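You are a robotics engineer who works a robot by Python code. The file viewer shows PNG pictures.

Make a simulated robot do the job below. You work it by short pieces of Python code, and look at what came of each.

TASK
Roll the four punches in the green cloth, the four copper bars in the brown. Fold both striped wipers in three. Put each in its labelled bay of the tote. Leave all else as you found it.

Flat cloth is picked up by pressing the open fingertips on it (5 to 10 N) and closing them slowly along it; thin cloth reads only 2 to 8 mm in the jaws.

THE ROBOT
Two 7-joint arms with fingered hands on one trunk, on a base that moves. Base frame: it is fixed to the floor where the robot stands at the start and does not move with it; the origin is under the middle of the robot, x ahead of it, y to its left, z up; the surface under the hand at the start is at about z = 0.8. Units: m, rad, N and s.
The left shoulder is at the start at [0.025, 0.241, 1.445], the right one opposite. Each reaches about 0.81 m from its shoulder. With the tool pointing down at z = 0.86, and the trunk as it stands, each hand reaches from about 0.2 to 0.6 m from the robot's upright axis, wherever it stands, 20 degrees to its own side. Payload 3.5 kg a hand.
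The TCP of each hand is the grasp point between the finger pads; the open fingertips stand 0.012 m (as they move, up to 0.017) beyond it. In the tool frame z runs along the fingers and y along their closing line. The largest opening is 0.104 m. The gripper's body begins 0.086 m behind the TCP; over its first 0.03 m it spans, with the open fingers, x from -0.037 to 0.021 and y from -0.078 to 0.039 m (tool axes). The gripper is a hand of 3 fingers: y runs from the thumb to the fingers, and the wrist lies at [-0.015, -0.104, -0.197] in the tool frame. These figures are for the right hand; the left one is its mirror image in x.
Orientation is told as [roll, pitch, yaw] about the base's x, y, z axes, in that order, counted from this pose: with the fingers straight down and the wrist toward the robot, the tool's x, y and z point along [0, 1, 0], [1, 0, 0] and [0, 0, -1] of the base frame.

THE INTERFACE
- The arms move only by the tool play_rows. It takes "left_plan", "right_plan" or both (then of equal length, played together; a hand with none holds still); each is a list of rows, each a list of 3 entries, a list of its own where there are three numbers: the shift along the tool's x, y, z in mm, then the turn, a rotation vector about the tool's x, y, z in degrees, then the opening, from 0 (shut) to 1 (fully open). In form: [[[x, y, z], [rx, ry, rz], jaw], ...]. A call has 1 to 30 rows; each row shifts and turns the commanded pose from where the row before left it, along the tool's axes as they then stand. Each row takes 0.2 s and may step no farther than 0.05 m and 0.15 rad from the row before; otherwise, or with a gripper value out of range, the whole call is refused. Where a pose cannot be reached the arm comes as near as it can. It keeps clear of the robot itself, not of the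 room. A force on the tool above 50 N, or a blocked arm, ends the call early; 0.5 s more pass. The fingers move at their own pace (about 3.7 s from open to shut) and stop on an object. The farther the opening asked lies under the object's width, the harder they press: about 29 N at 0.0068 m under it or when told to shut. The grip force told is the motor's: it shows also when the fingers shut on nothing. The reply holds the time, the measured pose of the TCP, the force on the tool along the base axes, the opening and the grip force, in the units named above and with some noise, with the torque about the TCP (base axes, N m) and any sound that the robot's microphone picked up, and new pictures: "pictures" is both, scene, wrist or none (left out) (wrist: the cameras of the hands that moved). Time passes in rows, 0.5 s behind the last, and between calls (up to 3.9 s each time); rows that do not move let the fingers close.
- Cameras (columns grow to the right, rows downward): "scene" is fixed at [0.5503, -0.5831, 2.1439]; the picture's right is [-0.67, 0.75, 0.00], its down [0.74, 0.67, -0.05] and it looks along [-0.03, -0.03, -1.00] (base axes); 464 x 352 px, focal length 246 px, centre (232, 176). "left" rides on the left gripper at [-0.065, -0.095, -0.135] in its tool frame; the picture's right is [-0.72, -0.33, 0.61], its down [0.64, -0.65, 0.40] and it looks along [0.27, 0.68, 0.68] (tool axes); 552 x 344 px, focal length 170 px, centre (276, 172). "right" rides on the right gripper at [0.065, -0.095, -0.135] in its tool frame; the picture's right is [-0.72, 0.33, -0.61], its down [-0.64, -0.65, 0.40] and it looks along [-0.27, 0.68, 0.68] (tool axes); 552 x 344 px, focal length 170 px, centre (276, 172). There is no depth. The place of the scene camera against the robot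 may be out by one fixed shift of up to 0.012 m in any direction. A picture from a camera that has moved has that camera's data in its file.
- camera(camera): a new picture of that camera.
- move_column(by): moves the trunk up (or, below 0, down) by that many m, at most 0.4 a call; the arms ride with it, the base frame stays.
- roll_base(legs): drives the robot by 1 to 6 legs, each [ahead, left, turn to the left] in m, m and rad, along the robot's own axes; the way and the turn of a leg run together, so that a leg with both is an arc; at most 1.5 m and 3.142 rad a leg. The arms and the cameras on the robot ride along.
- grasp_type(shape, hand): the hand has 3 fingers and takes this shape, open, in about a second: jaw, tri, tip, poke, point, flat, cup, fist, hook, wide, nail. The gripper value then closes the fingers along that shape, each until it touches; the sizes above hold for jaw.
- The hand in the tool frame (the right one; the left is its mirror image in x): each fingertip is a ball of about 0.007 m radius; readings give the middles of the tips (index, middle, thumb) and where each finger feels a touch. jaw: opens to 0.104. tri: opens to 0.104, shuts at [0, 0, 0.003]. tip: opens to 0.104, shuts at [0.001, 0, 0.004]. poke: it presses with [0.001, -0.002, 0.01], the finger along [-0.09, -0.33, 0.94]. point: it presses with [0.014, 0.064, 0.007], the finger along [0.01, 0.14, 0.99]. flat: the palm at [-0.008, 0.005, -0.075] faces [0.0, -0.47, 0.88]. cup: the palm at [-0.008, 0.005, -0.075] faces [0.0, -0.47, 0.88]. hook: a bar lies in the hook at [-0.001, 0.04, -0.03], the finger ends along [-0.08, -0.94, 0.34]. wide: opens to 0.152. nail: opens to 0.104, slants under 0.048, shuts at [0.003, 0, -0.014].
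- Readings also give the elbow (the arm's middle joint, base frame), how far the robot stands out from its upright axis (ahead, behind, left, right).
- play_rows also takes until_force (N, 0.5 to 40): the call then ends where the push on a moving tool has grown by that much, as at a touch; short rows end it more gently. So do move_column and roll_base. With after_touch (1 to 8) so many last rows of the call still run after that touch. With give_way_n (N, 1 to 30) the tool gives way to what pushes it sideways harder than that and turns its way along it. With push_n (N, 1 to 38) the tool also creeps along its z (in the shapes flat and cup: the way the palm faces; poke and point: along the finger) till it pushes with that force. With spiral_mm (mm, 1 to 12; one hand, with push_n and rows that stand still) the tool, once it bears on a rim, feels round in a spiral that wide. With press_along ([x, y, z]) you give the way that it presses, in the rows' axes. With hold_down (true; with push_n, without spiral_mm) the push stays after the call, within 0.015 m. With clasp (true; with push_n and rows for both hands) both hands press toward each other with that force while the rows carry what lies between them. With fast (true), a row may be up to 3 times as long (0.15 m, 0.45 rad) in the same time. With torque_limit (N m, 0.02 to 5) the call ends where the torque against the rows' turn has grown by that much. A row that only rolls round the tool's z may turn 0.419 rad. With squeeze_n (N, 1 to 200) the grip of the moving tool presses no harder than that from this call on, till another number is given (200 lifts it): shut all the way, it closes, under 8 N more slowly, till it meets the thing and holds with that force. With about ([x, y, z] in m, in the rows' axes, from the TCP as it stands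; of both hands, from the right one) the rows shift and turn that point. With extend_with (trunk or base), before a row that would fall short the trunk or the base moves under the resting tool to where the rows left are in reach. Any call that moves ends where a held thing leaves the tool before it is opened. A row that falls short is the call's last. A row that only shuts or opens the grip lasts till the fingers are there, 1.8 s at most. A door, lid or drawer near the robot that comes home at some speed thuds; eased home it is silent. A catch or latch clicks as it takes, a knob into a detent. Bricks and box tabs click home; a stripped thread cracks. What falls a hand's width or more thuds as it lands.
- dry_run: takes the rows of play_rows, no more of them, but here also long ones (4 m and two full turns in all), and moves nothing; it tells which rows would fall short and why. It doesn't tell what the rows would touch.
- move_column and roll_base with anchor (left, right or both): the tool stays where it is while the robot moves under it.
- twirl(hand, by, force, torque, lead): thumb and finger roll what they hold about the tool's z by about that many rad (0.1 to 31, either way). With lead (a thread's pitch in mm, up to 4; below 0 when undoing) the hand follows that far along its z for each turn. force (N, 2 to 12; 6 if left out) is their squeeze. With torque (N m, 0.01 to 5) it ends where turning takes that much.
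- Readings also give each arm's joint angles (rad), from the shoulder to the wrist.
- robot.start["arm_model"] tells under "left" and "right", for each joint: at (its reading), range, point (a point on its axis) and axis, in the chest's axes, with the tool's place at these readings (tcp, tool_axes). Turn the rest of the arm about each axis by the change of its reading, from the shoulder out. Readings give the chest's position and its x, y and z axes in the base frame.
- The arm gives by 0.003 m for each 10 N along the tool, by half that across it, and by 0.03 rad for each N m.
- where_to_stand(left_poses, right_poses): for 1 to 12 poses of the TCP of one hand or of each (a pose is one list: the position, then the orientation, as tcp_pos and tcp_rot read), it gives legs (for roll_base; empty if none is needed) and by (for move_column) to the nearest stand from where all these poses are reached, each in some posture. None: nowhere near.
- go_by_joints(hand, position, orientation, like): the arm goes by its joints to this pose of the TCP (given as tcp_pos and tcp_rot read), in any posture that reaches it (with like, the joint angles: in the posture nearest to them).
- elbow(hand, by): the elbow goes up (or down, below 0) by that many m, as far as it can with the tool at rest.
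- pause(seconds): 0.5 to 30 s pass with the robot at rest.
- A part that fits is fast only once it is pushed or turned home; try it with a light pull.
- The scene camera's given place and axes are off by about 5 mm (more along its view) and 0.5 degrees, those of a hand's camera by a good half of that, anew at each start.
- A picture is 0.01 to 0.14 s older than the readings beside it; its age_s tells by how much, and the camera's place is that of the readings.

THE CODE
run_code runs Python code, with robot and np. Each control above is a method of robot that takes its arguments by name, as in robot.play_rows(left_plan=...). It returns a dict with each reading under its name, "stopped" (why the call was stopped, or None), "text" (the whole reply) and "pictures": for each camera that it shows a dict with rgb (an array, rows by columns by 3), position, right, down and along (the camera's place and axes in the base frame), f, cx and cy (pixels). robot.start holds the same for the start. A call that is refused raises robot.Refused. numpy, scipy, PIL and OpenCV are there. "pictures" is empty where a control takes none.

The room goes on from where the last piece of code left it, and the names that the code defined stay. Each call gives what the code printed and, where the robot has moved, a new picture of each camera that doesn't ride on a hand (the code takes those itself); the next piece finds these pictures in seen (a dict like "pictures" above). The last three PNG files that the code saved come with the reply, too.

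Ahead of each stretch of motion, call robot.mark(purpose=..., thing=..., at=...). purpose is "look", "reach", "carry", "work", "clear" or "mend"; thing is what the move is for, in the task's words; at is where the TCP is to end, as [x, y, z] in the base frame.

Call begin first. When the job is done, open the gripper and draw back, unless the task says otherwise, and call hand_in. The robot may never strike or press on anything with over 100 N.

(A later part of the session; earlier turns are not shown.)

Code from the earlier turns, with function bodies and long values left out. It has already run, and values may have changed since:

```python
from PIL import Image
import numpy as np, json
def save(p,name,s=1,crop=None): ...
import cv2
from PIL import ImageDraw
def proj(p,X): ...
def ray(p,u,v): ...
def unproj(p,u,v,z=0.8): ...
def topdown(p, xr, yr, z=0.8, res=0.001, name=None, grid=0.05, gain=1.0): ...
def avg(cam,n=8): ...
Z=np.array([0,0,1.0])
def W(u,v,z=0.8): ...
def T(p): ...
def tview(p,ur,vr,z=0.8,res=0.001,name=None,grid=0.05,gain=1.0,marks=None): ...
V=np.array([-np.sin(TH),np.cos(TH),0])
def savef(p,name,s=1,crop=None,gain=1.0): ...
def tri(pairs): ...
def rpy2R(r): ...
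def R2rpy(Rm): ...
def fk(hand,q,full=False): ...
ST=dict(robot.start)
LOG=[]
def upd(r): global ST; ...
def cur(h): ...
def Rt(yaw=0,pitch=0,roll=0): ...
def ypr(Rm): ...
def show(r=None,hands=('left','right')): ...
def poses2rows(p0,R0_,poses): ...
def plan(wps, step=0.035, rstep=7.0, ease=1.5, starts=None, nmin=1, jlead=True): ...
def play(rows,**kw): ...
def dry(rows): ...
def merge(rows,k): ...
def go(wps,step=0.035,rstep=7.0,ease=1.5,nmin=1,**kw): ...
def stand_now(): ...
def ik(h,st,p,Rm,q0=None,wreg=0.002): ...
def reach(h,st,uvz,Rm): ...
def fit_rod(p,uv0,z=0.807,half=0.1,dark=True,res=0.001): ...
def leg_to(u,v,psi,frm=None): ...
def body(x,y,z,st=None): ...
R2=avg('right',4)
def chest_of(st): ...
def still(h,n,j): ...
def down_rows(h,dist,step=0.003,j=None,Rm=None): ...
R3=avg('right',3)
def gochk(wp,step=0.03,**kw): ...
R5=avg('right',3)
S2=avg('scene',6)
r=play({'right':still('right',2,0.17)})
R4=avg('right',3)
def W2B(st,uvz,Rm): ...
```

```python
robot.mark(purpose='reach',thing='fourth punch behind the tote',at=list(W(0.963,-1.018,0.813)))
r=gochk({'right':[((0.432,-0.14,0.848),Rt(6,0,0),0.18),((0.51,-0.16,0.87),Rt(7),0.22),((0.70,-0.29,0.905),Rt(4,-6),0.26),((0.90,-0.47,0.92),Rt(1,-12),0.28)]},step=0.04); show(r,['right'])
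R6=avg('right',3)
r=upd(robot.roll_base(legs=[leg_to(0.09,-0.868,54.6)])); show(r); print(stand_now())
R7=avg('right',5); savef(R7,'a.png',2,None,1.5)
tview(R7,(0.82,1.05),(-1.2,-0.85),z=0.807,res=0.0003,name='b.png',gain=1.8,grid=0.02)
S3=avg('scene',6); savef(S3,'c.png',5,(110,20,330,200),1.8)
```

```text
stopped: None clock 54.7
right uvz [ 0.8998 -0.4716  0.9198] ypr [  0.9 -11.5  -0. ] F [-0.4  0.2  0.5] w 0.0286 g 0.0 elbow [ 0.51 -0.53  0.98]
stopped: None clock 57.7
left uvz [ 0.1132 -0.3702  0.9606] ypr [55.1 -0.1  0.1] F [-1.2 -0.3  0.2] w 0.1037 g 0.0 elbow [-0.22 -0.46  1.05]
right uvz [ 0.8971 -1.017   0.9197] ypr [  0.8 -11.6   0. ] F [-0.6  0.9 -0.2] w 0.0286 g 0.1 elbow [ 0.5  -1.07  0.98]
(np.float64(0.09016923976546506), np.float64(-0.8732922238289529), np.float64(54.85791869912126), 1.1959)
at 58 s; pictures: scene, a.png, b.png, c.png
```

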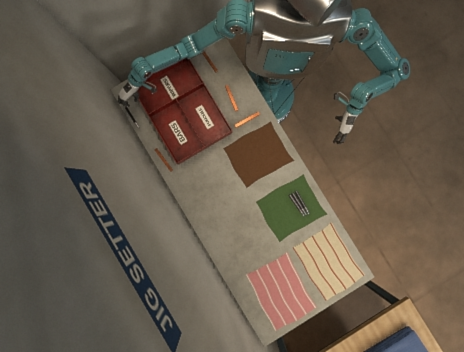

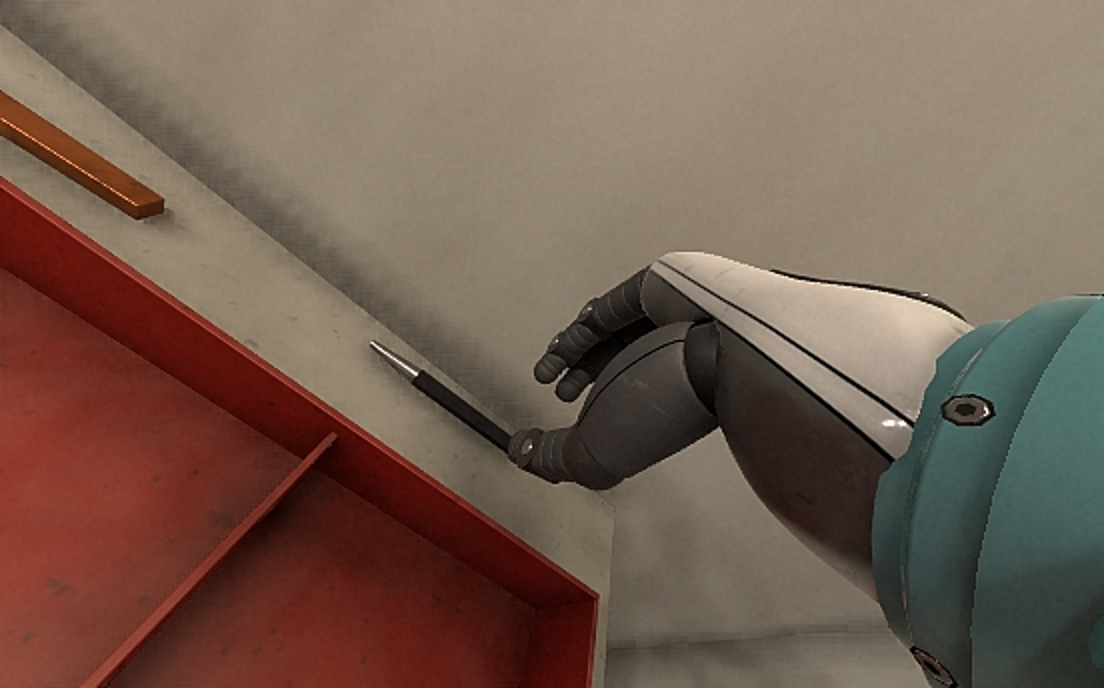

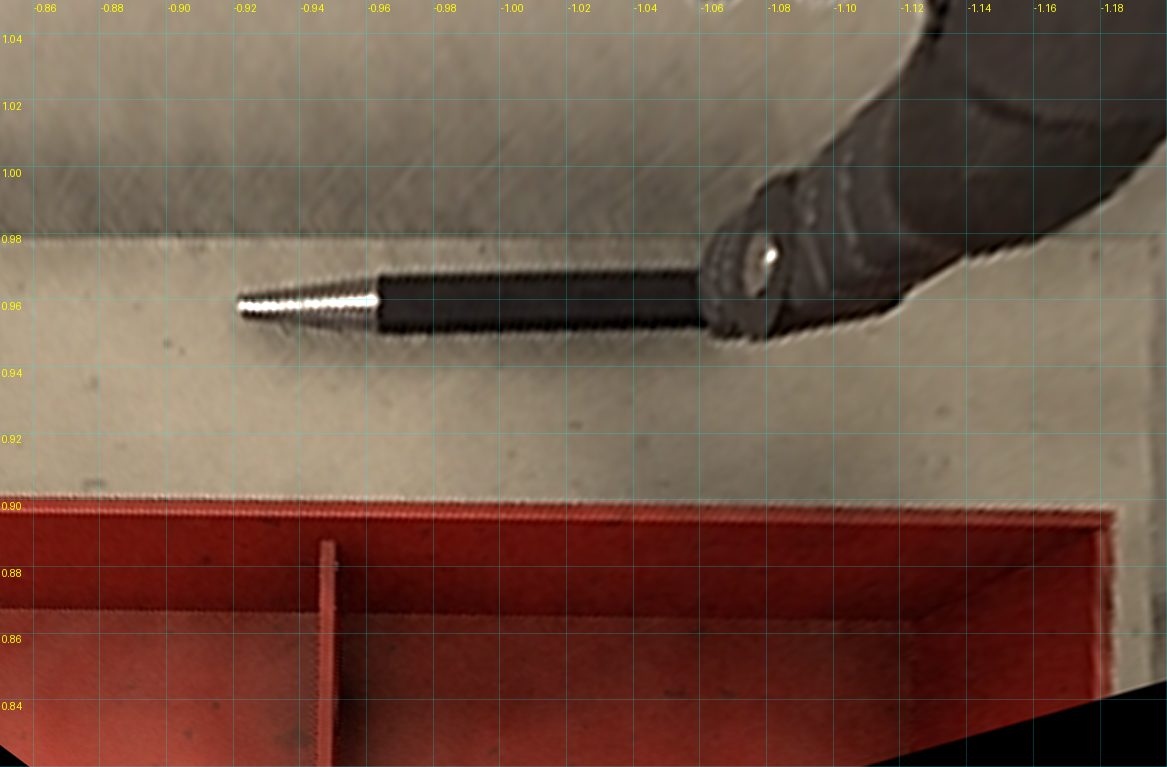

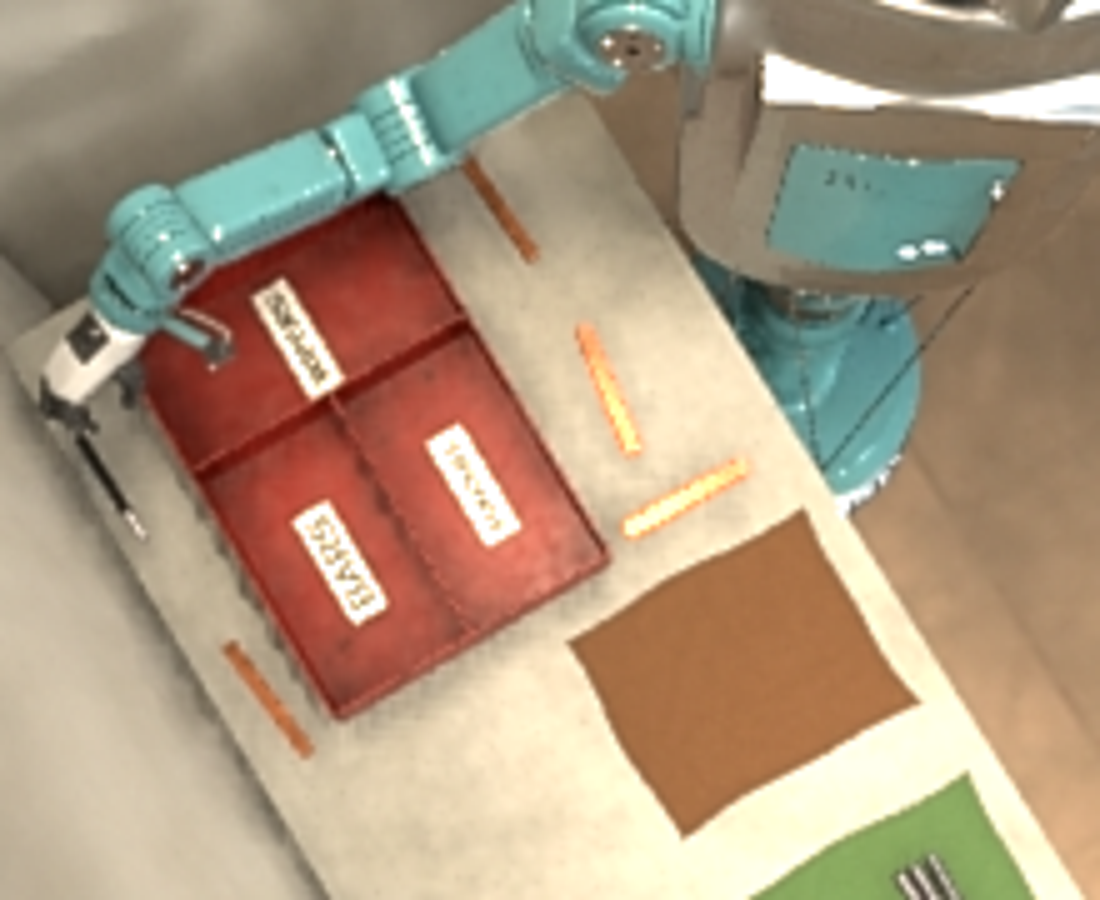

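```python
def planeview(p,o,a,b,na,nb,res):
    I,Jj=np.meshgrid(np.arange(nb),np.arange(na),indexing='ij')
    X=o+Jj[...,None]*res*a+I[...,None]*res*b
    uv,zz=proj(p,X); uv[zz<0.01]=-100
    return cv2.remap(np.asarray(p['rgb']).astype(np.float32),(uv[...,0]-0.5).astype(np.float32),(uv[...,1]-0.5).astype(np.float32),cv2.INTER_CUBIC)
p,Rm=cur('right')
im=planeview(R7,p+Rm@np.array([0.008,-0.11,-0.15]),Rm[:,1],Rm[:,2],800,720,0.00025)
I=Image.fromarray(np.clip(im*2,0,255).astype(np.uint8)); d=ImageDraw.Draw(I,'RGBA')
for y in np.arange(-0.1,0.09,0.02): c=(y+0.11)/0.00025; d.line([(c,0),(c,720)],fill=(0,255,255,90)); d.text((c,2),f'{y:.2f}',fill='yellow')
for z in np.arange(-0.14,0.03,0.02): c=(z+0.15)/0.00025; d.line([(0,c),(800,c)],fill=(0,255,255,90)); d.text((2,c),f'{z:.2f}',fill='yellow')
I.save('a.png')
from scipy import ndimage as ni
def wallsweep(A,B,vr,zr):
    out=[]
    for uw in np.arange(0.985,1.07,0.005):
        ims=[]
        for q in (A,B):
            g=planeview(q,W(uw,vr[1],zr[1]),-V,-Z,int((vr[1]-vr[0])/0.002),int((zr[1]-zr[0])/0.002),0.002).mean(2)
            ims.append(ni.gaussian_filter(g,2)-ni.gaussian_filter(g,10))
        a,b=[x[10:-10,10:-10].ravel() for x in ims]; out.append((round(uw,3),round(np.corrcoef(a,b)[0,1],2)))
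    print(out)
wallsweep(R2,R6,(-0.45,-0.2),(0.9,1.05)); wallsweep(R3,R5,(-0.45,-0.2),(0.9,1.02))
ims=[planeview(q,W(1.01,-0.1,1.15),-V,-Z,500,350,0.001) for q in (R2,R6,R5)]
Image.fromarray(np.clip((np.hstack(ims)-90)*5,0,255).astype(np.uint8)).save('b.png')
```

```text
[(np.float64(0.985), np.float64(-0.04)), (np.float64(0.99), np.float64(-0.04)), (np.float64(0.995), np.float64(-0.03)), (np.float64(1.0), np.float64(-0.03)), (np.float64(1.005), np.float64(-0.02)), (np.float64(1.01), np.float64(-0.02)), (np.float64(1.015), np.float64(-0.02)), (np.float64(1.02), np.float64(-0.02)), (np.float64(1.025), np.float64(-0.01)), (np.float64(1.03), np.float64(-0.01)), (np.float64(1.035), np.float64(-0.01)), (np.float64(1.04), np.float64(-0.01)), (np.float64(1.045), np.float64(-0.01)), (np.float64(1.05), np.float64(-0.0)), (np.float64(1.055), np.float64(-0.0)), (np.float64(1.06), np.float64(-0.0)), (np.float64(1.065), np.float64(0.0)), (np.float64(1.07), np.float64(0.0))]
[(np.float64(0.985), np.float64(0.0)), (np.float64(0.99), np.float64(0.0)), (np.float64(0.995), np.float64(0.0)), (np.float64(1.0), np.float64(0.0)), (np.float64(1.005), np.float64(0.0)), (np.float64(1.01), np.float64(0.0)), (np.float64(1.015), np.float64(0.0)), (np.float64(1.02), np.float64(0.0)), (np.float64(1.025), np.float64(0.0)), (np.float64(1.03), np.float64(0.0)), (np.float64(1.035), np.float64(0.0)), (np.float64(1.04), np.float64(0.01)), (np.float64(1.045), np.float64(0.01)), (np.float64(1.05), np.float64(0.01)), (np.float64(1.055), np.float64(0.01)), (np.float64(1.06), np.float64(0.01)), (np.float64(1.065), np.float64(0.01)), (np.float64(1.07), np.float64(0.01))]
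at 58 s; pictures: a.png, b.png
```

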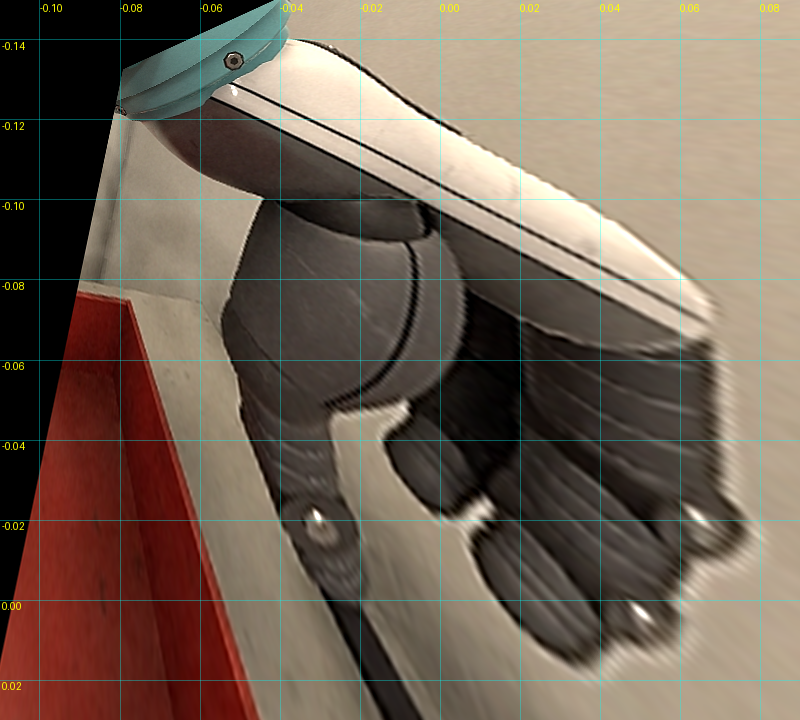

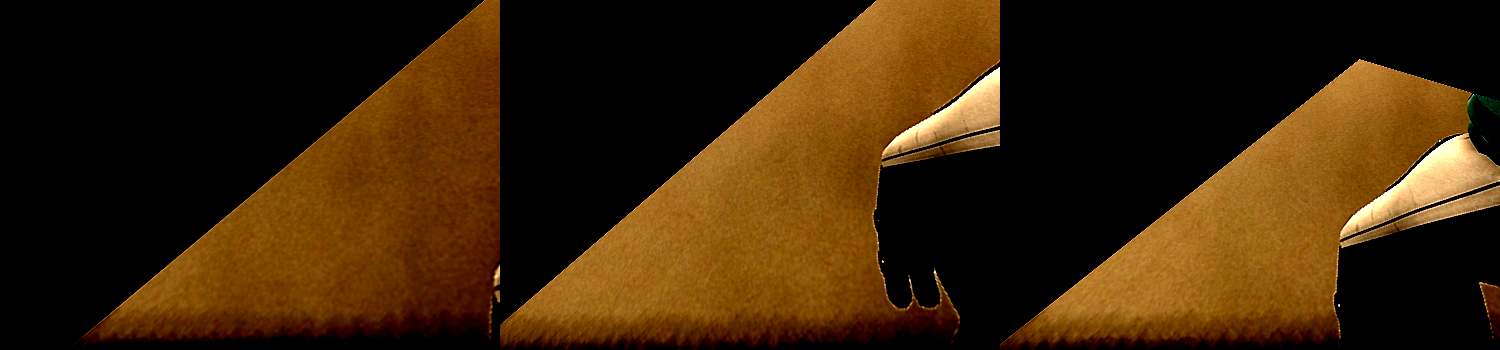

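```python
savef(R7,'a.png',6,(280,280,460,344),2.2)
for (a,b) in [(615,648),(700,640),(810,628)]:
    d=T(ray(R7,a/2,b/2)); o=T(R7['position']); print(o,[np.round(o+d*(vv-o[1])/d[1],3) for vv in (-1.55,-1.6)])
# banner corner heights by scene: left-hand picture saw banner too
def wallsweep(A,B,vr,zr):
    out=[]
    for uw in np.arange(0.985,1.08,0.005):
        ims=[];ok=None
        for q in (A,B):
            g=planeview(q,W(uw,vr[1],zr[1]),-V,-Z,int((vr[1]-vr[0])/0.002),int((zr[1]-zr[0])/0.002),0.002).mean(2)
            m=ni.binary_erosion((g>85)&(g<150),iterations=6); ok=m if ok is None else ok&m
            w=m.astype(float); ims.append(ni.gaussian_filter(g*w,2)/(ni.gaussian_filter(w,2)+1e-6)-ni.gaussian_filter(g*w,12)/(ni.gaussian_filter(w,12)+1e-6))
        ok=ni.binary_erosion(ok,iterations=8)
        out.append((float(round(uw,3)),float(round(np.corrcoef(ims[0][ok],ims[1][ok])[0,1],2))))
    print(out)
wallsweep(R2,R6,(-0.9,-0.1),(0.85,1.25)); wallsweep(R6,R7,(-1.2,-0.4),(0.85,1.25)); wallsweep(R2,R5,(-0.9,-0.1),(0.85,1.25))
```

```text
[ 0.7764368  -0.95365446  1.0332    ] [array([ 0.998, -1.55 ,  0.496]), array([ 1.016, -1.6  ,  0.451])]
[ 0.7764368  -0.95365446  1.0332    ] [array([ 1.   , -1.55 ,  0.668]), array([ 1.018, -1.6  ,  0.637])]
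[ 0.7764368  -0.95365446  1.0332    ] [array([ 1.003, -1.55 ,  0.829]), array([ 1.022, -1.6  ,  0.812])]
[(0.985, 0.45), (0.99, 0.4), (0.995, 0.33), (1.0, 0.27), (1.005, 0.23), (1.01, 0.2), (1.015, 0.18), (1.02, 0.17), (1.025, 0.18), (1.03, 0.16), (1.035, 0.16), (1.04, 0.15), (1.045, 0.16), (1.05, 0.15), (1.055, 0.15), (1.06, 0.16), (1.065, 0.15), (1.07, 0.17), (1.075, 0.18), (1.08, 0.17)]
numpy/lib/_function_base_impl.py:571: RuntimeWarning: Mean of empty slice.
  avg = a.mean(axis, **keepdims_kw)
numpy/_core/_methods.py:136: RuntimeWarning: invalid value encountered in divide
  ret = um.true_divide(
numpy/lib/_function_base_impl.py:3057: RuntimeWarning: Degrees of freedom <= 0 for slice
  c = cov(x, y, rowvar, dtype=dtype)
numpy/lib/_function_base_impl.py:2914: RuntimeWarning: divide by zero encountered in divide
  c *= np.true_divide(1, fact)
numpy/lib/_function_base_impl.py:2914: RuntimeWarning: invalid value encountered in multiply
  c *= np.true_divide(1, fact)
[(0.985, 0.78), (0.99, -0.14), (0.995, -0.74), (1.0, -0.33), (1.005, 0.41), (1.01, -0.27), (1.015, nan), (1.02, nan), (1.025, nan), (1.03, nan), (1.035, nan), (1.04, nan), (1.045, nan), (1.05, nan), (1.055, nan), (1.06, nan), (1.065, nan), (1.07, nan), (1.075, nan), (1.08, nan)]
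[(0.985, 0.69), (0.99, 0.7), (0.995, 0.72), (1.0, 0.72), (1.005, 0.71), (1.01, 0.72), (1.015, 0.7), (1.02, 0.7), (1.025, 0.66), (1.03, 0.64), (1.035, 0.61), (1.04, 0.61), (1.045, 0.62), (1.05, 0.58), (1.055, 0.57), (1.06, 0.51), (1.065, 0.47), (1.07, 0.48), (1.075, 0.45), (1.08, 0.43)]
at 58 s; pictures: a.png
```

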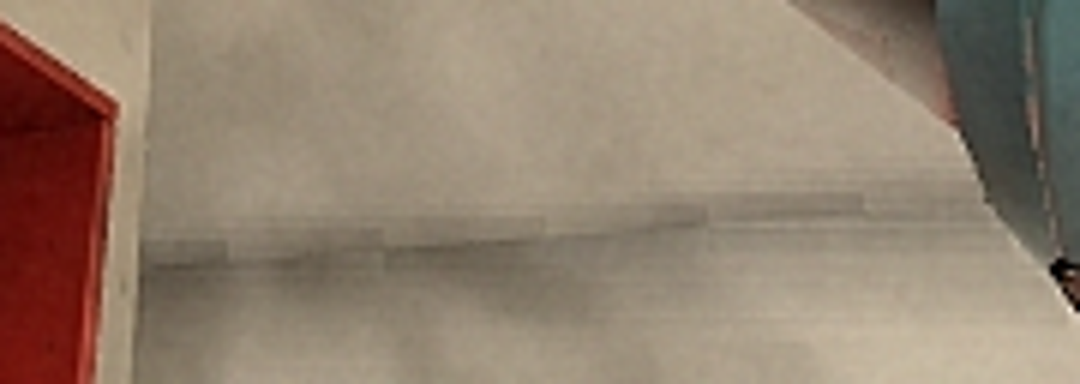

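```python
r=gochk({'right':[((0.945,-1.010,0.885),Rt(1,-12),0.25),((0.955,-1.0095,0.84),Rt(1,-12),0.25)]},step=0.02); show(r,['right'])
R8=avg('right',3); savef(R8,'a.png',2,None,1.5)
tview(R8,(0.85,1.02),(-1.12,-0.88),z=0.807,res=0.0003,name='b.png',gain=1.8,grid=0.02)
```

```text
stopped: None clock 59.6
right uvz [ 0.9552 -1.0084  0.8402] ypr [  0.8 -12.1   0.1] F [-0.5  0.   0.5] w 0.0262 g 0.1 elbow [ 0.53 -1.04  0.99]
at 60 s; pictures: scene, a.png, b.png
```

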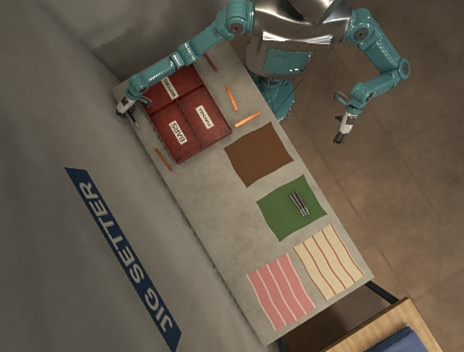

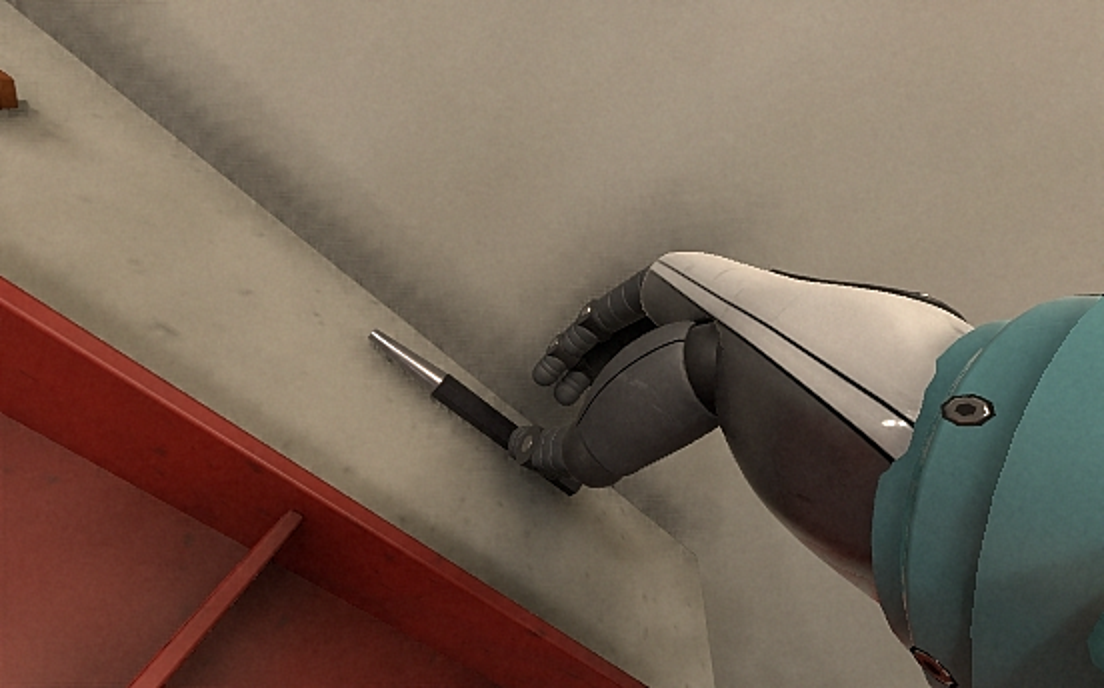

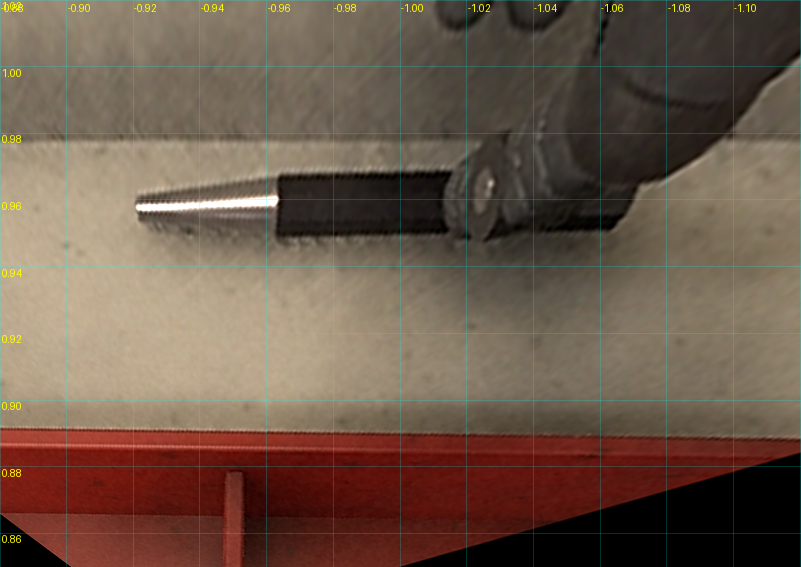

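```python
r=gochk({'right':[((0.9565,-1.009,0.8135),Rt(1,-9),0.25)]},step=0.006,until_force=4); show(r,['right'])
r=play({'right':still('right',1,0.0)},squeeze_n=15); show(r,['right']); print(ST.get('right_touch'))
assert ST['right_gripper_width']>0.003
R8=avg('right',3); savef(R8,'a.png',2,None,1.5)
```

```text
stopped: stopped in row 4 (right hand): the force on the tool changed by as much as was asked; the commanded pose now lies on the row's line, as far along as the tool got clock 61.0
right uvz [ 0.955  -1.0088  0.8308] ypr [  1.1 -11.1  -0.1] F [-4.3  1.6 -1.1] w 0.0259 g 0.0 elbow [ 0.54 -1.04  0.99]
stopped: None clock 62.5
right uvz [ 0.9555 -1.0088  0.8317] ypr [  1.1 -10.7   0.1] F [-0.6  0.8  0.1] w 0.0 g 6.4 elbow [ 0.54 -1.04  1.  ]
[None, [-0.0109, 0.0538, -0.0305], None]
Traceback (most recent call last):
  File "code27", line 4, in <module>
    assert ST['right_gripper_width']>0.003
           ^^^^^^^^^^^^^^^^^^^^^^^^^^^^^^^
AssertionError
at 63 s; pictures: scene
```

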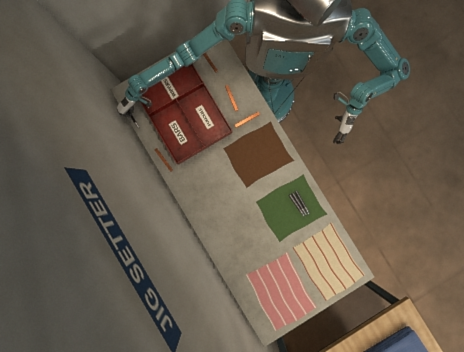

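```python
robot.mark(purpose='mend',thing='fourth punch',at=list(W(0.949,-1.009,0.8145)))
r=gochk({'right':[((0.9485,-1.009,0.830),Rt(1,-12),0.31)]},step=0.004,nmin=3); 
r=play({'right':still('right',1,0.31)}); show(r,['right']); print(ST['right_fingertips'],r.get('right_touch'))
r=gochk({'right':[((0.949,-1.009,0.8145),Rt(1,-11),0.31)]},step=0.006,until_force=4); show(r,['right']); print(r.get('right_touch'))
R8=avg('right',3); savef(R8,'a.png',2,None,1.5)
```

```text
stopped: None clock 64.2
right uvz [ 0.9488 -1.0086  0.8295] ypr [  1.2 -11.8  -0.3] F [ 0.   0.9 -0.4] w 0.0286 g 0.1 elbow [ 0.53 -1.04  0.99]
[[0.0064, 0.0227, 0.0041], [-0.0113, 0.0227, 0.0038], [-0.0003, -0.024, 0.0025]] None
stopped: stopped in row 5 (right hand): the force on the tool changed by as much as was asked; the commanded pose now lies on the row's line, as far along as the tool got clock 66.2
right uvz [ 0.9488 -1.0088  0.8171] ypr [  0.6 -10.9   0.3] F [-0.7  1.2  0.8] w 0.0286 g 0.1 elbow [ 0.53 -1.04  0.99]
[None, None, [0.0033, -0.0265, 0.0118]]
at 66 s; pictures: scene, a.png
```

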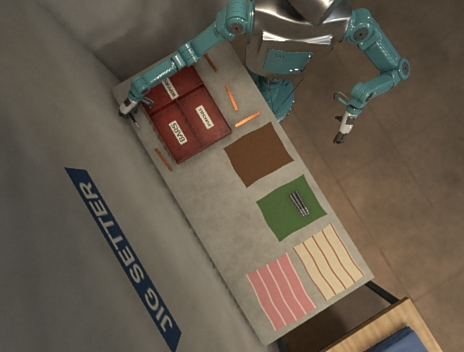

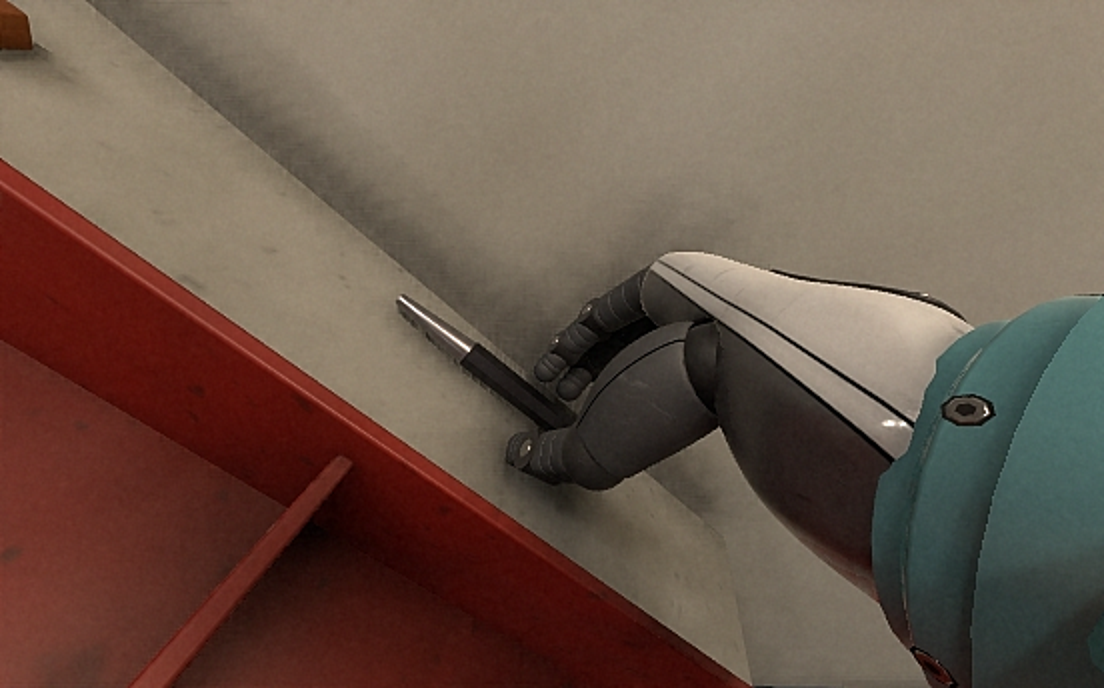

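```python
robot.mark(purpose='reach',thing='fourth punch',at=list(W(0.945,-1.009,0.814)))
r=gochk({'right':[((0.9448,-1.009,0.8143),Rt(1,-4),0.31)]},step=0.004,rstep=2.5); show(r,['right']); print(r.get('right_touch'))
r=play({'right':still('right',1,0.0)},squeeze_n=15); show(r,['right']); print(r.get('right_touch'))
R8=avg('right',3); savef(R8,'a.png',2,None,1.5)
```

```text
stopped: None clock 67.6
right uvz [ 0.9448 -1.0088  0.8141] ypr [ 1.  -4.  -0.3] F [-0.4  0.4  0.5] w 0.0311 g 0.0 elbow [ 0.55 -1.04  1.  ]
[None, None, [0.0039, -0.0281, 0.0124]]
stopped: None clock 69.6
right uvz [ 0.9452 -1.009   0.8148] ypr [ 1.1 -4.2 -0.3] F [-0.1 -0.   1.7] w 0.0143 g 14.9 elbow [ 0.55 -1.04  1.  ]
[[0.0062, 0.0122, 0.0046], [-0.0101, 0.01, 0.0045], [0.0005, -0.0014, 0.0031]]
at 70 s; pictures: scene, a.png
```

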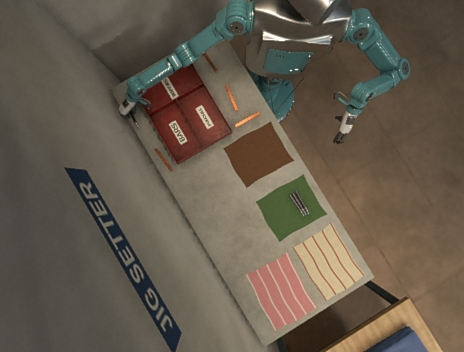

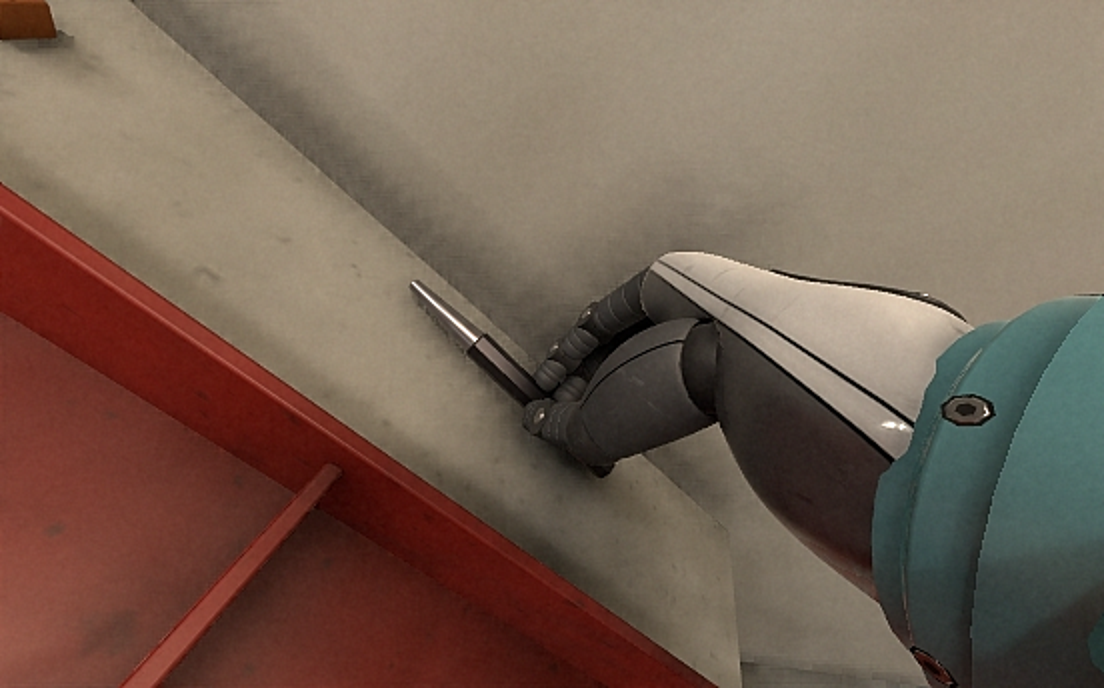

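```python
robot.mark(purpose='carry',thing='fourth punch to the green cloth',at=list(W(0.43,-0.142,0.826)))
b=body(0.45,-0.05,0.89); print(np.round(b,3))
r=gochk({'right':[((0.938,-1.009,0.85),Rt(1,-6),0),((0.90,-0.995,0.90),Rt(4,-6),0),((0.66,-0.72,0.905),Rt(30,-2),0),((b[0]+0.025,b[1],0.89),Rt(57,0),0)]},step=0.04); show(r); print(r.get('right_touch'))
# mesh fineness of the cloth from an edge
im=tview(R3,(0.60,0.65),(-0.60,-0.36),z=0.802,res=0.0002,grid=0).astype(float)
g=im[...,2]; hi=np.median(g[:20],0); lo=np.median(g[-20:],0)
e=((g-lo)/(hi-lo)).clip(0,1); e=np.where(e>0.85,1,np.where(e<0.15,0,e)).sum(0)*0.2
sl=ni.gaussian_filter1d(e,8,order=1)/0.2
I=Image.new('RGB',(1200,400),'white'); d=ImageDraw.Draw(I)
d.line([(i,200-sl[i]*900) for i in range(len(sl))],fill='black')
for i in range(0,1200,50): d.line([(i,390),(i,400)],fill='red')
I.save('a.png')
```

```text
[ 0.413 -0.501  0.89 ]
stopped: stopped in row 3 (right hand): the held thing left the tool; the commanded pose is now the measured one clock 70.6
left uvz [ 0.1132 -0.3691  0.96  ] ypr [55.1  0.   0. ] F [-1.1 -0.3 -0.6] w 0.1037 g 0.1 elbow [-0.21 -0.46  1.05]
right uvz [ 0.9152 -1.0024  0.8859] ypr [ 2.7 -6.1 -0.1] F [0.  0.9 0. ] w 0.0024 g 0.1 elbow [ 0.53 -1.06  0.99]
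None
at 71 s; pictures: scene, a.png
```

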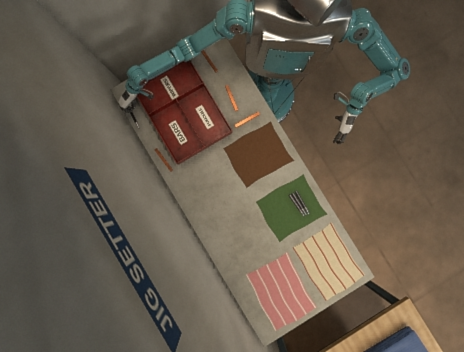

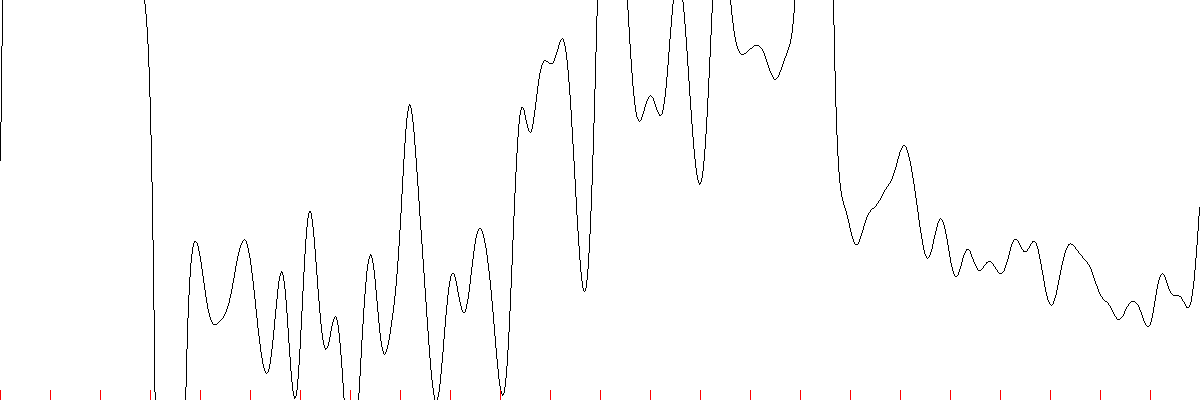

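```python
print(r['text'][-400:])
R8=avg('right',3); savef(R8,'a.png',2,None,1.5)
tview(R8,(0.85,1.02),(-1.12,-0.88),z=0.807,res=0.0003,name='b.png',gain=1.8,grid=0.02)
S3=avg('scene',6); tview(S3,(0.8,1.05),(-1.25,-0.8),z=0.807,res=0.0006,name='c.png',gain=1.8,grid=0.05)
```

```text
out the tool's z of: [1.745, -1.047]
trunk travel left (down, up): [-0.29, 0.464]
robot x, y, heading: [-0.1706, -0.8612, 0.659]
stands out: [0.5, 0.24, 0.56, 0.8]
chest position: [-0.1333, -0.8311, 1.1959]
chest axes: [[0.7847, 0.6048, -0.1356], [-0.6105, 0.7921, 0.0], [0.1074, 0.0828, 0.9908]]
stopped in row 3 (right hand): the held thing left the tool; the commanded pose is now the measured one
at 71 s; pictures: a.png, b.png, c.png
```

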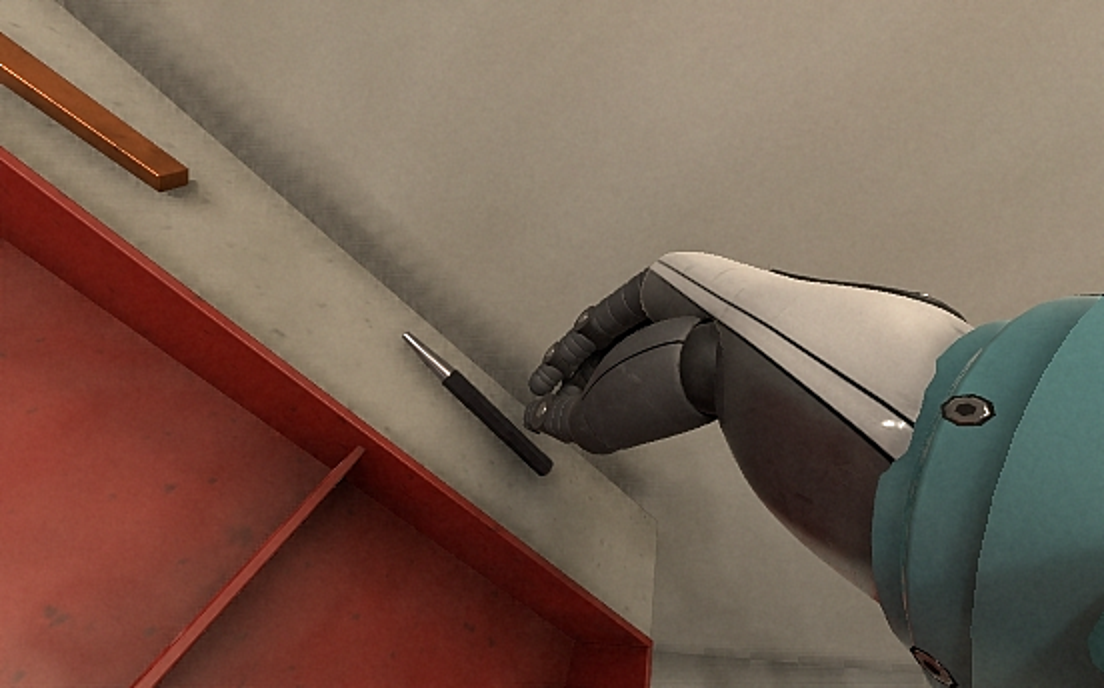

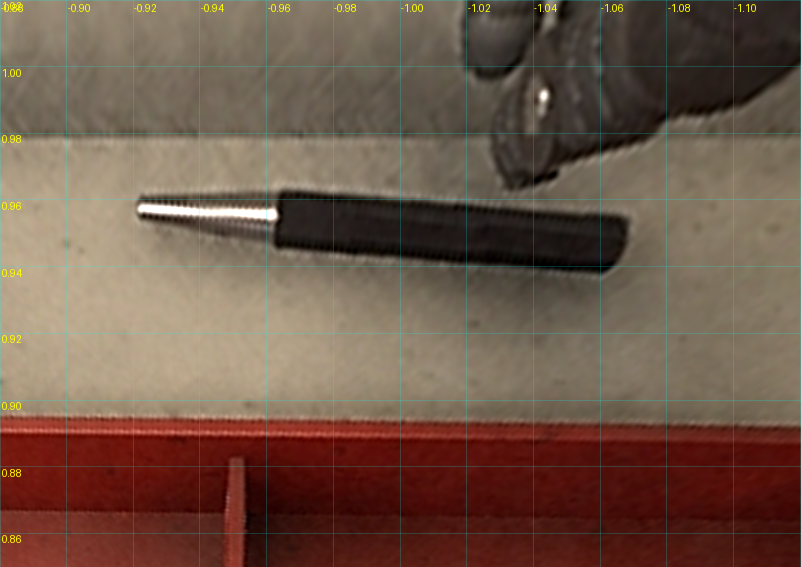

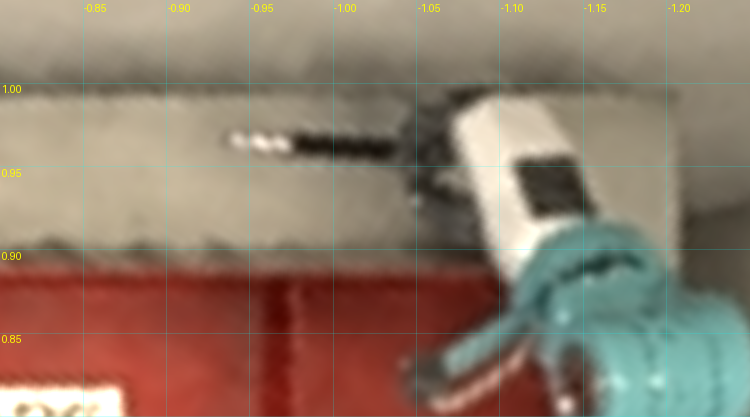

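```python
robot.mark(purpose='mend',thing='fourth punch',at=list(W(0.946,-1.009,0.812)))
r=gochk({'right':[((0.938,-1.008,0.855),Rt(-3,-5),0.27),((0.9455,-1.009,0.822),Rt(-4.3,-2),0.28)]},step=0.014); show(r,['right']); print(r.get('right_touch'))
r=play({'right':down_rows('right',0.013,0.002)},until_force=3.5); show(r,['right']); print(r.get('right_touch'))
R8=avg('right',3); savef(R8,'a.png',2,None,1.5)
```

```text
stopped: None clock 72.4
right uvz [ 0.9453 -1.0088  0.8223] ypr [-4.  -2.3  0.1] F [-0.9  0.6  1.1] w 0.0281 g 0.1 elbow [ 0.55 -1.03  1.01]
None
stopped: stopped in row 7 (right hand): the force on the tool changed by as much as was asked; the commanded pose now lies on the row's line, as far along as the tool got clock 74.5
right uvz [ 0.9454 -1.0086  0.8131] ypr [-4.  -2.3  0.1] F [-0.1  0.8  0.9] w 0.0284 g 0.2 elbow [ 0.55 -1.03  1.01]
[None, None, [0.0045, -0.0261, 0.0117]]
at 74 s; pictures: scene, a.png
```

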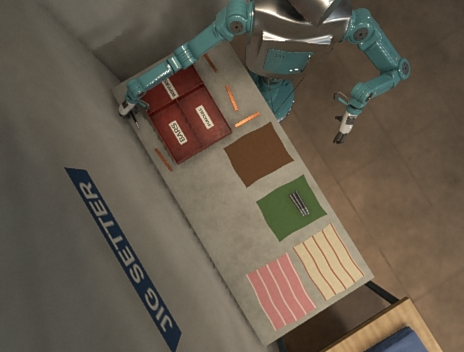

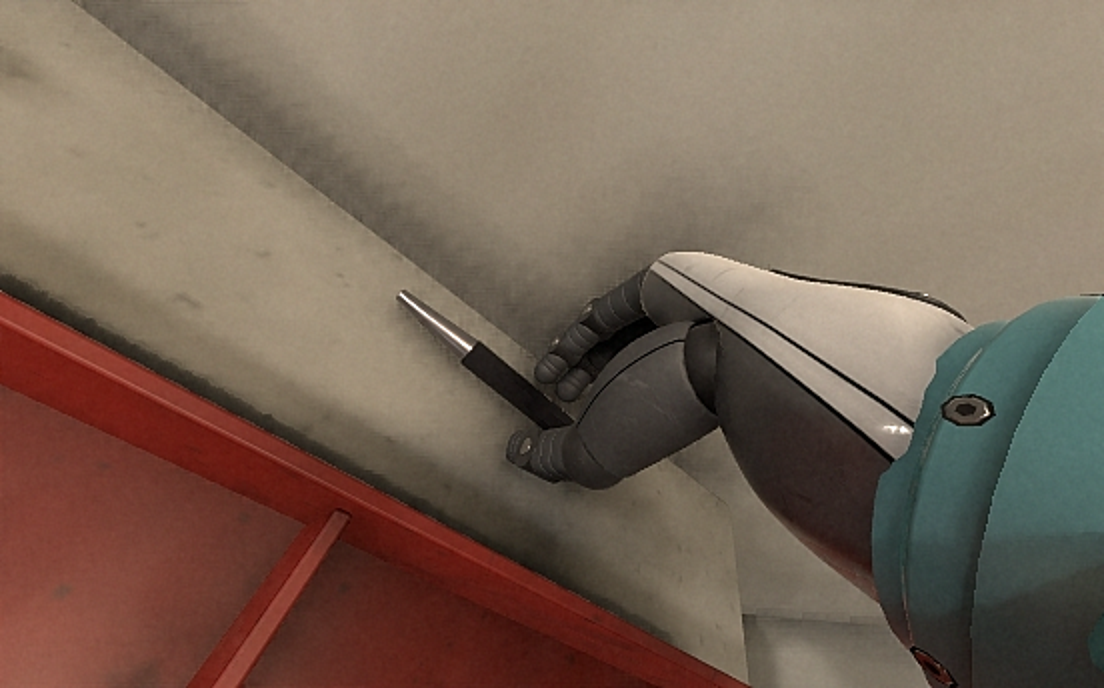

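```python
r=gochk({'right':[((0.9462,-1.0086,0.8118),Rt(-4,0),0.2)]},nmin=2)
r=play({'right':still('right',1,0.0)},squeeze_n=15); show(r,['right']); print(r.get('right_touch'))
robot.mark(purpose='carry',thing='fourth punch to the green cloth',at=list(W(0.43,-0.142,0.826)))
r=gochk({'right':[((0.942,-1.0086,0.83),Rt(-4,-1),0),((0.933,-1.007,0.868),Rt(-3,-3),0)]},step=0.014); show(r,['right']); print(r.get('right_touch'))
R8=avg('right',3); savef(R8,'a.png',2,None,1.5)
```

```text
stopped: None clock 76.1
right uvz [ 0.9461 -1.009   0.8125] ypr [-4.3  0.3  0. ] F [-0.6  1.   3.1] w 0.0159 g 15.4 elbow [ 0.56 -1.02  1.02]
[[0.0052, 0.0092, 0.0033], [-0.0104, 0.0091, 0.0033], [0.0009, -0.0053, 0.0032]]
stopped: stopped in row 4 (right hand): the held thing left the tool; the commanded pose is now the measured one clock 77.4
right uvz [ 0.9373 -1.0076  0.8485] ypr [-3.5 -2.1  0.1] F [-0.6  0.7 -0.2] w 0.0 g 0.1 elbow [ 0.55 -1.04  1.01]
None
at 77 s; pictures: scene, a.png
```

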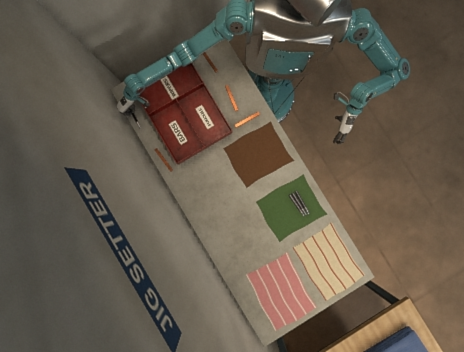

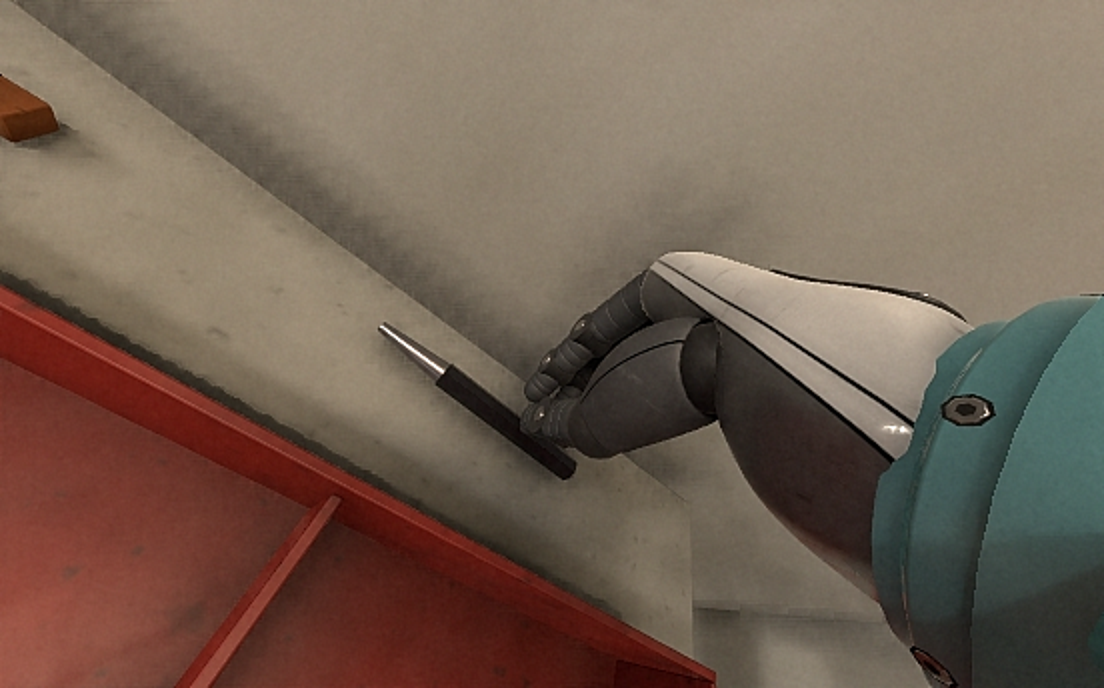

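```python
for l in LOG:
    if l.get('right_grip_force',0)>5: print(l['clock'],l['right_gripper_width'],l['right_grip_force'],l['right_fingertips'],l.get('right_touch'),l['right_contact_force'],l['right_tcp_pos'][2])
tview(R8,(0.85,1.02),(-1.12,-0.88),z=0.807,res=0.0003,name='b.png',gain=1.8,grid=0.02)
savef(R8,'a.png',10,(230,190,310,250),3.0)
```

```text
15.6 0.0081 14.8 [[0.0055, 0.0102, 0.0042], [-0.0108, 0.0114, 0.0038], [0.0002, -0.0125, 0.0032]] [[0.0064, 0.006, 0.0046], [-0.0109, 0.006, 0.0034], [-0.0002, -0.0082, 0.0026]] [0.2, 0.9, 1.0] 0.8122
19.6 0.0076 15.1 [[0.0055, 0.0102, 0.0042], [-0.0108, 0.0114, 0.0038], [0.0002, -0.0125, 0.0032]] [[0.0049, 0.006, 0.0037], [-0.011, 0.006, 0.0025], [0.0, -0.0078, 0.003]] [-0.1, 1.2, -0.4] 0.8231
21.6 0.0067 14.9 [[0.0071, 0.0086, 0.0039], [-0.0108, 0.0114, 0.0038], [-0.0005, -0.0129, 0.0028]] [[0.0064, 0.0044, 0.0036], [-0.0106, 0.0058, 0.0039], [0.0, -0.0086, 0.0033]] [-0.8, 0.7, 0.6] 0.8132
30.6 0.0059 15.0 [[0.0059, 0.0078, 0.0037], [-0.0112, 0.0076, 0.0036], [-0.0001, -0.0162, 0.0031]] [[0.0064, 0.0029, 0.004], [-0.0117, 0.0031, 0.0044], [0.0001, -0.0099, 0.0044]] [-0.5, 1.0, 1.3] 0.8135
33.9 0.0054 14.8 [[0.0059, 0.0075, 0.0039], [-0.0102, 0.0065, 0.0034], [-0.0014, -0.015, 0.0023]] [[0.0059, 0.0033, 0.0042], [-0.011, 0.0023, 0.004], [-0.0004, -0.0109, 0.0044]] [-0.2, 1.0, -1.2] 0.8294
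35.3 0.0054 15.5 [[0.0059, 0.0075, 0.0039], [-0.0102, 0.0065, 0.0034], [-0.0014, -0.015, 0.0023]] [[0.0053, 0.003, 0.0048], [-0.0111, 0.0021, 0.0038], [-0.0008, -0.0108, 0.0042]] [0.0, 0.2, -0.1] 0.8149
44.2 0.0092 15.2 [[0.0053, 0.0103, 0.0039], [-0.0107, 0.0116, 0.0036], [0.0004, -0.0119, 0.0029]] [[0.0057, 0.0064, 0.0038], [-0.0108, 0.0068, 0.0042], [-0.0002, -0.0062, 0.0027]] [-0.3, 1.3, 0.5] 0.8122
48.4 0.0086 14.7 [[0.0053, 0.0103, 0.0039], [-0.0107, 0.0116, 0.0036], [0.0004, -0.0119, 0.0029]] [[0.0063, 0.0059, 0.0044], [-0.0104, 0.0075, 0.0044], [0.0004, -0.0071, 0.0025]] [-0.2, 1.3, -1.4] 0.8373
49.5 0.0086 14.5 [[0.0053, 0.0103, 0.0039], [-0.0107, 0.0116, 0.0036], [0.0004, -0.0119, 0.0029]] [[0.0051, 0.0063, 0.0042], [-0.0102, 0.006, 0.0031], [-0.0005, -0.0072, 0.0023]] [0.1, 0.5, -0.3] 0.8272
62.5 0.0 6.4 [[0.0062, 0.0031, 0.0041], [-0.0112, 0.0041, 0.0026], [-0.0004, -0.0064, 0.0037]] None [-0.3, 0.9, 0.1] 0.8317
69.6 0.0143 14.9 [[0.0051, 0.0164, 0.0029], [-0.0112, 0.0152, 0.0033], [0.0001, -0.0066, 0.0008]] [[0.0062, 0.0122, 0.0046], [-0.0101, 0.01, 0.0045], [0.0005, -0.0014, 0.0031]] [-0.1, 0.0, 1.7] 0.8148
75.3 0.0203 9.3 [[0.0062, 0.0136, 0.0031], [-0.011, 0.016, 0.0031], [0.0001, -0.0097, 0.0014]] [[0.0059, 0.0095, 0.0035], [-0.0114, 0.0101, 0.0026], [0.0003, -0.0035, 0.0029]] [-0.3, 1.1, 1.3] 0.8119
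76.1 0.0159 15.4 [[0.0046, 0.0139, 0.0027], [-0.0104, 0.0154, 0.0027], [0.0006, -0.0099, 0.0011]] [[0.0052, 0.0092, 0.0033], [-0.0104, 0.0091, 0.0033], [0.0009, -0.0053, 0.0032]] [-0.3, 1.1, 3.1] 0.8125
at 77 s; pictures: b.png, a.png
```

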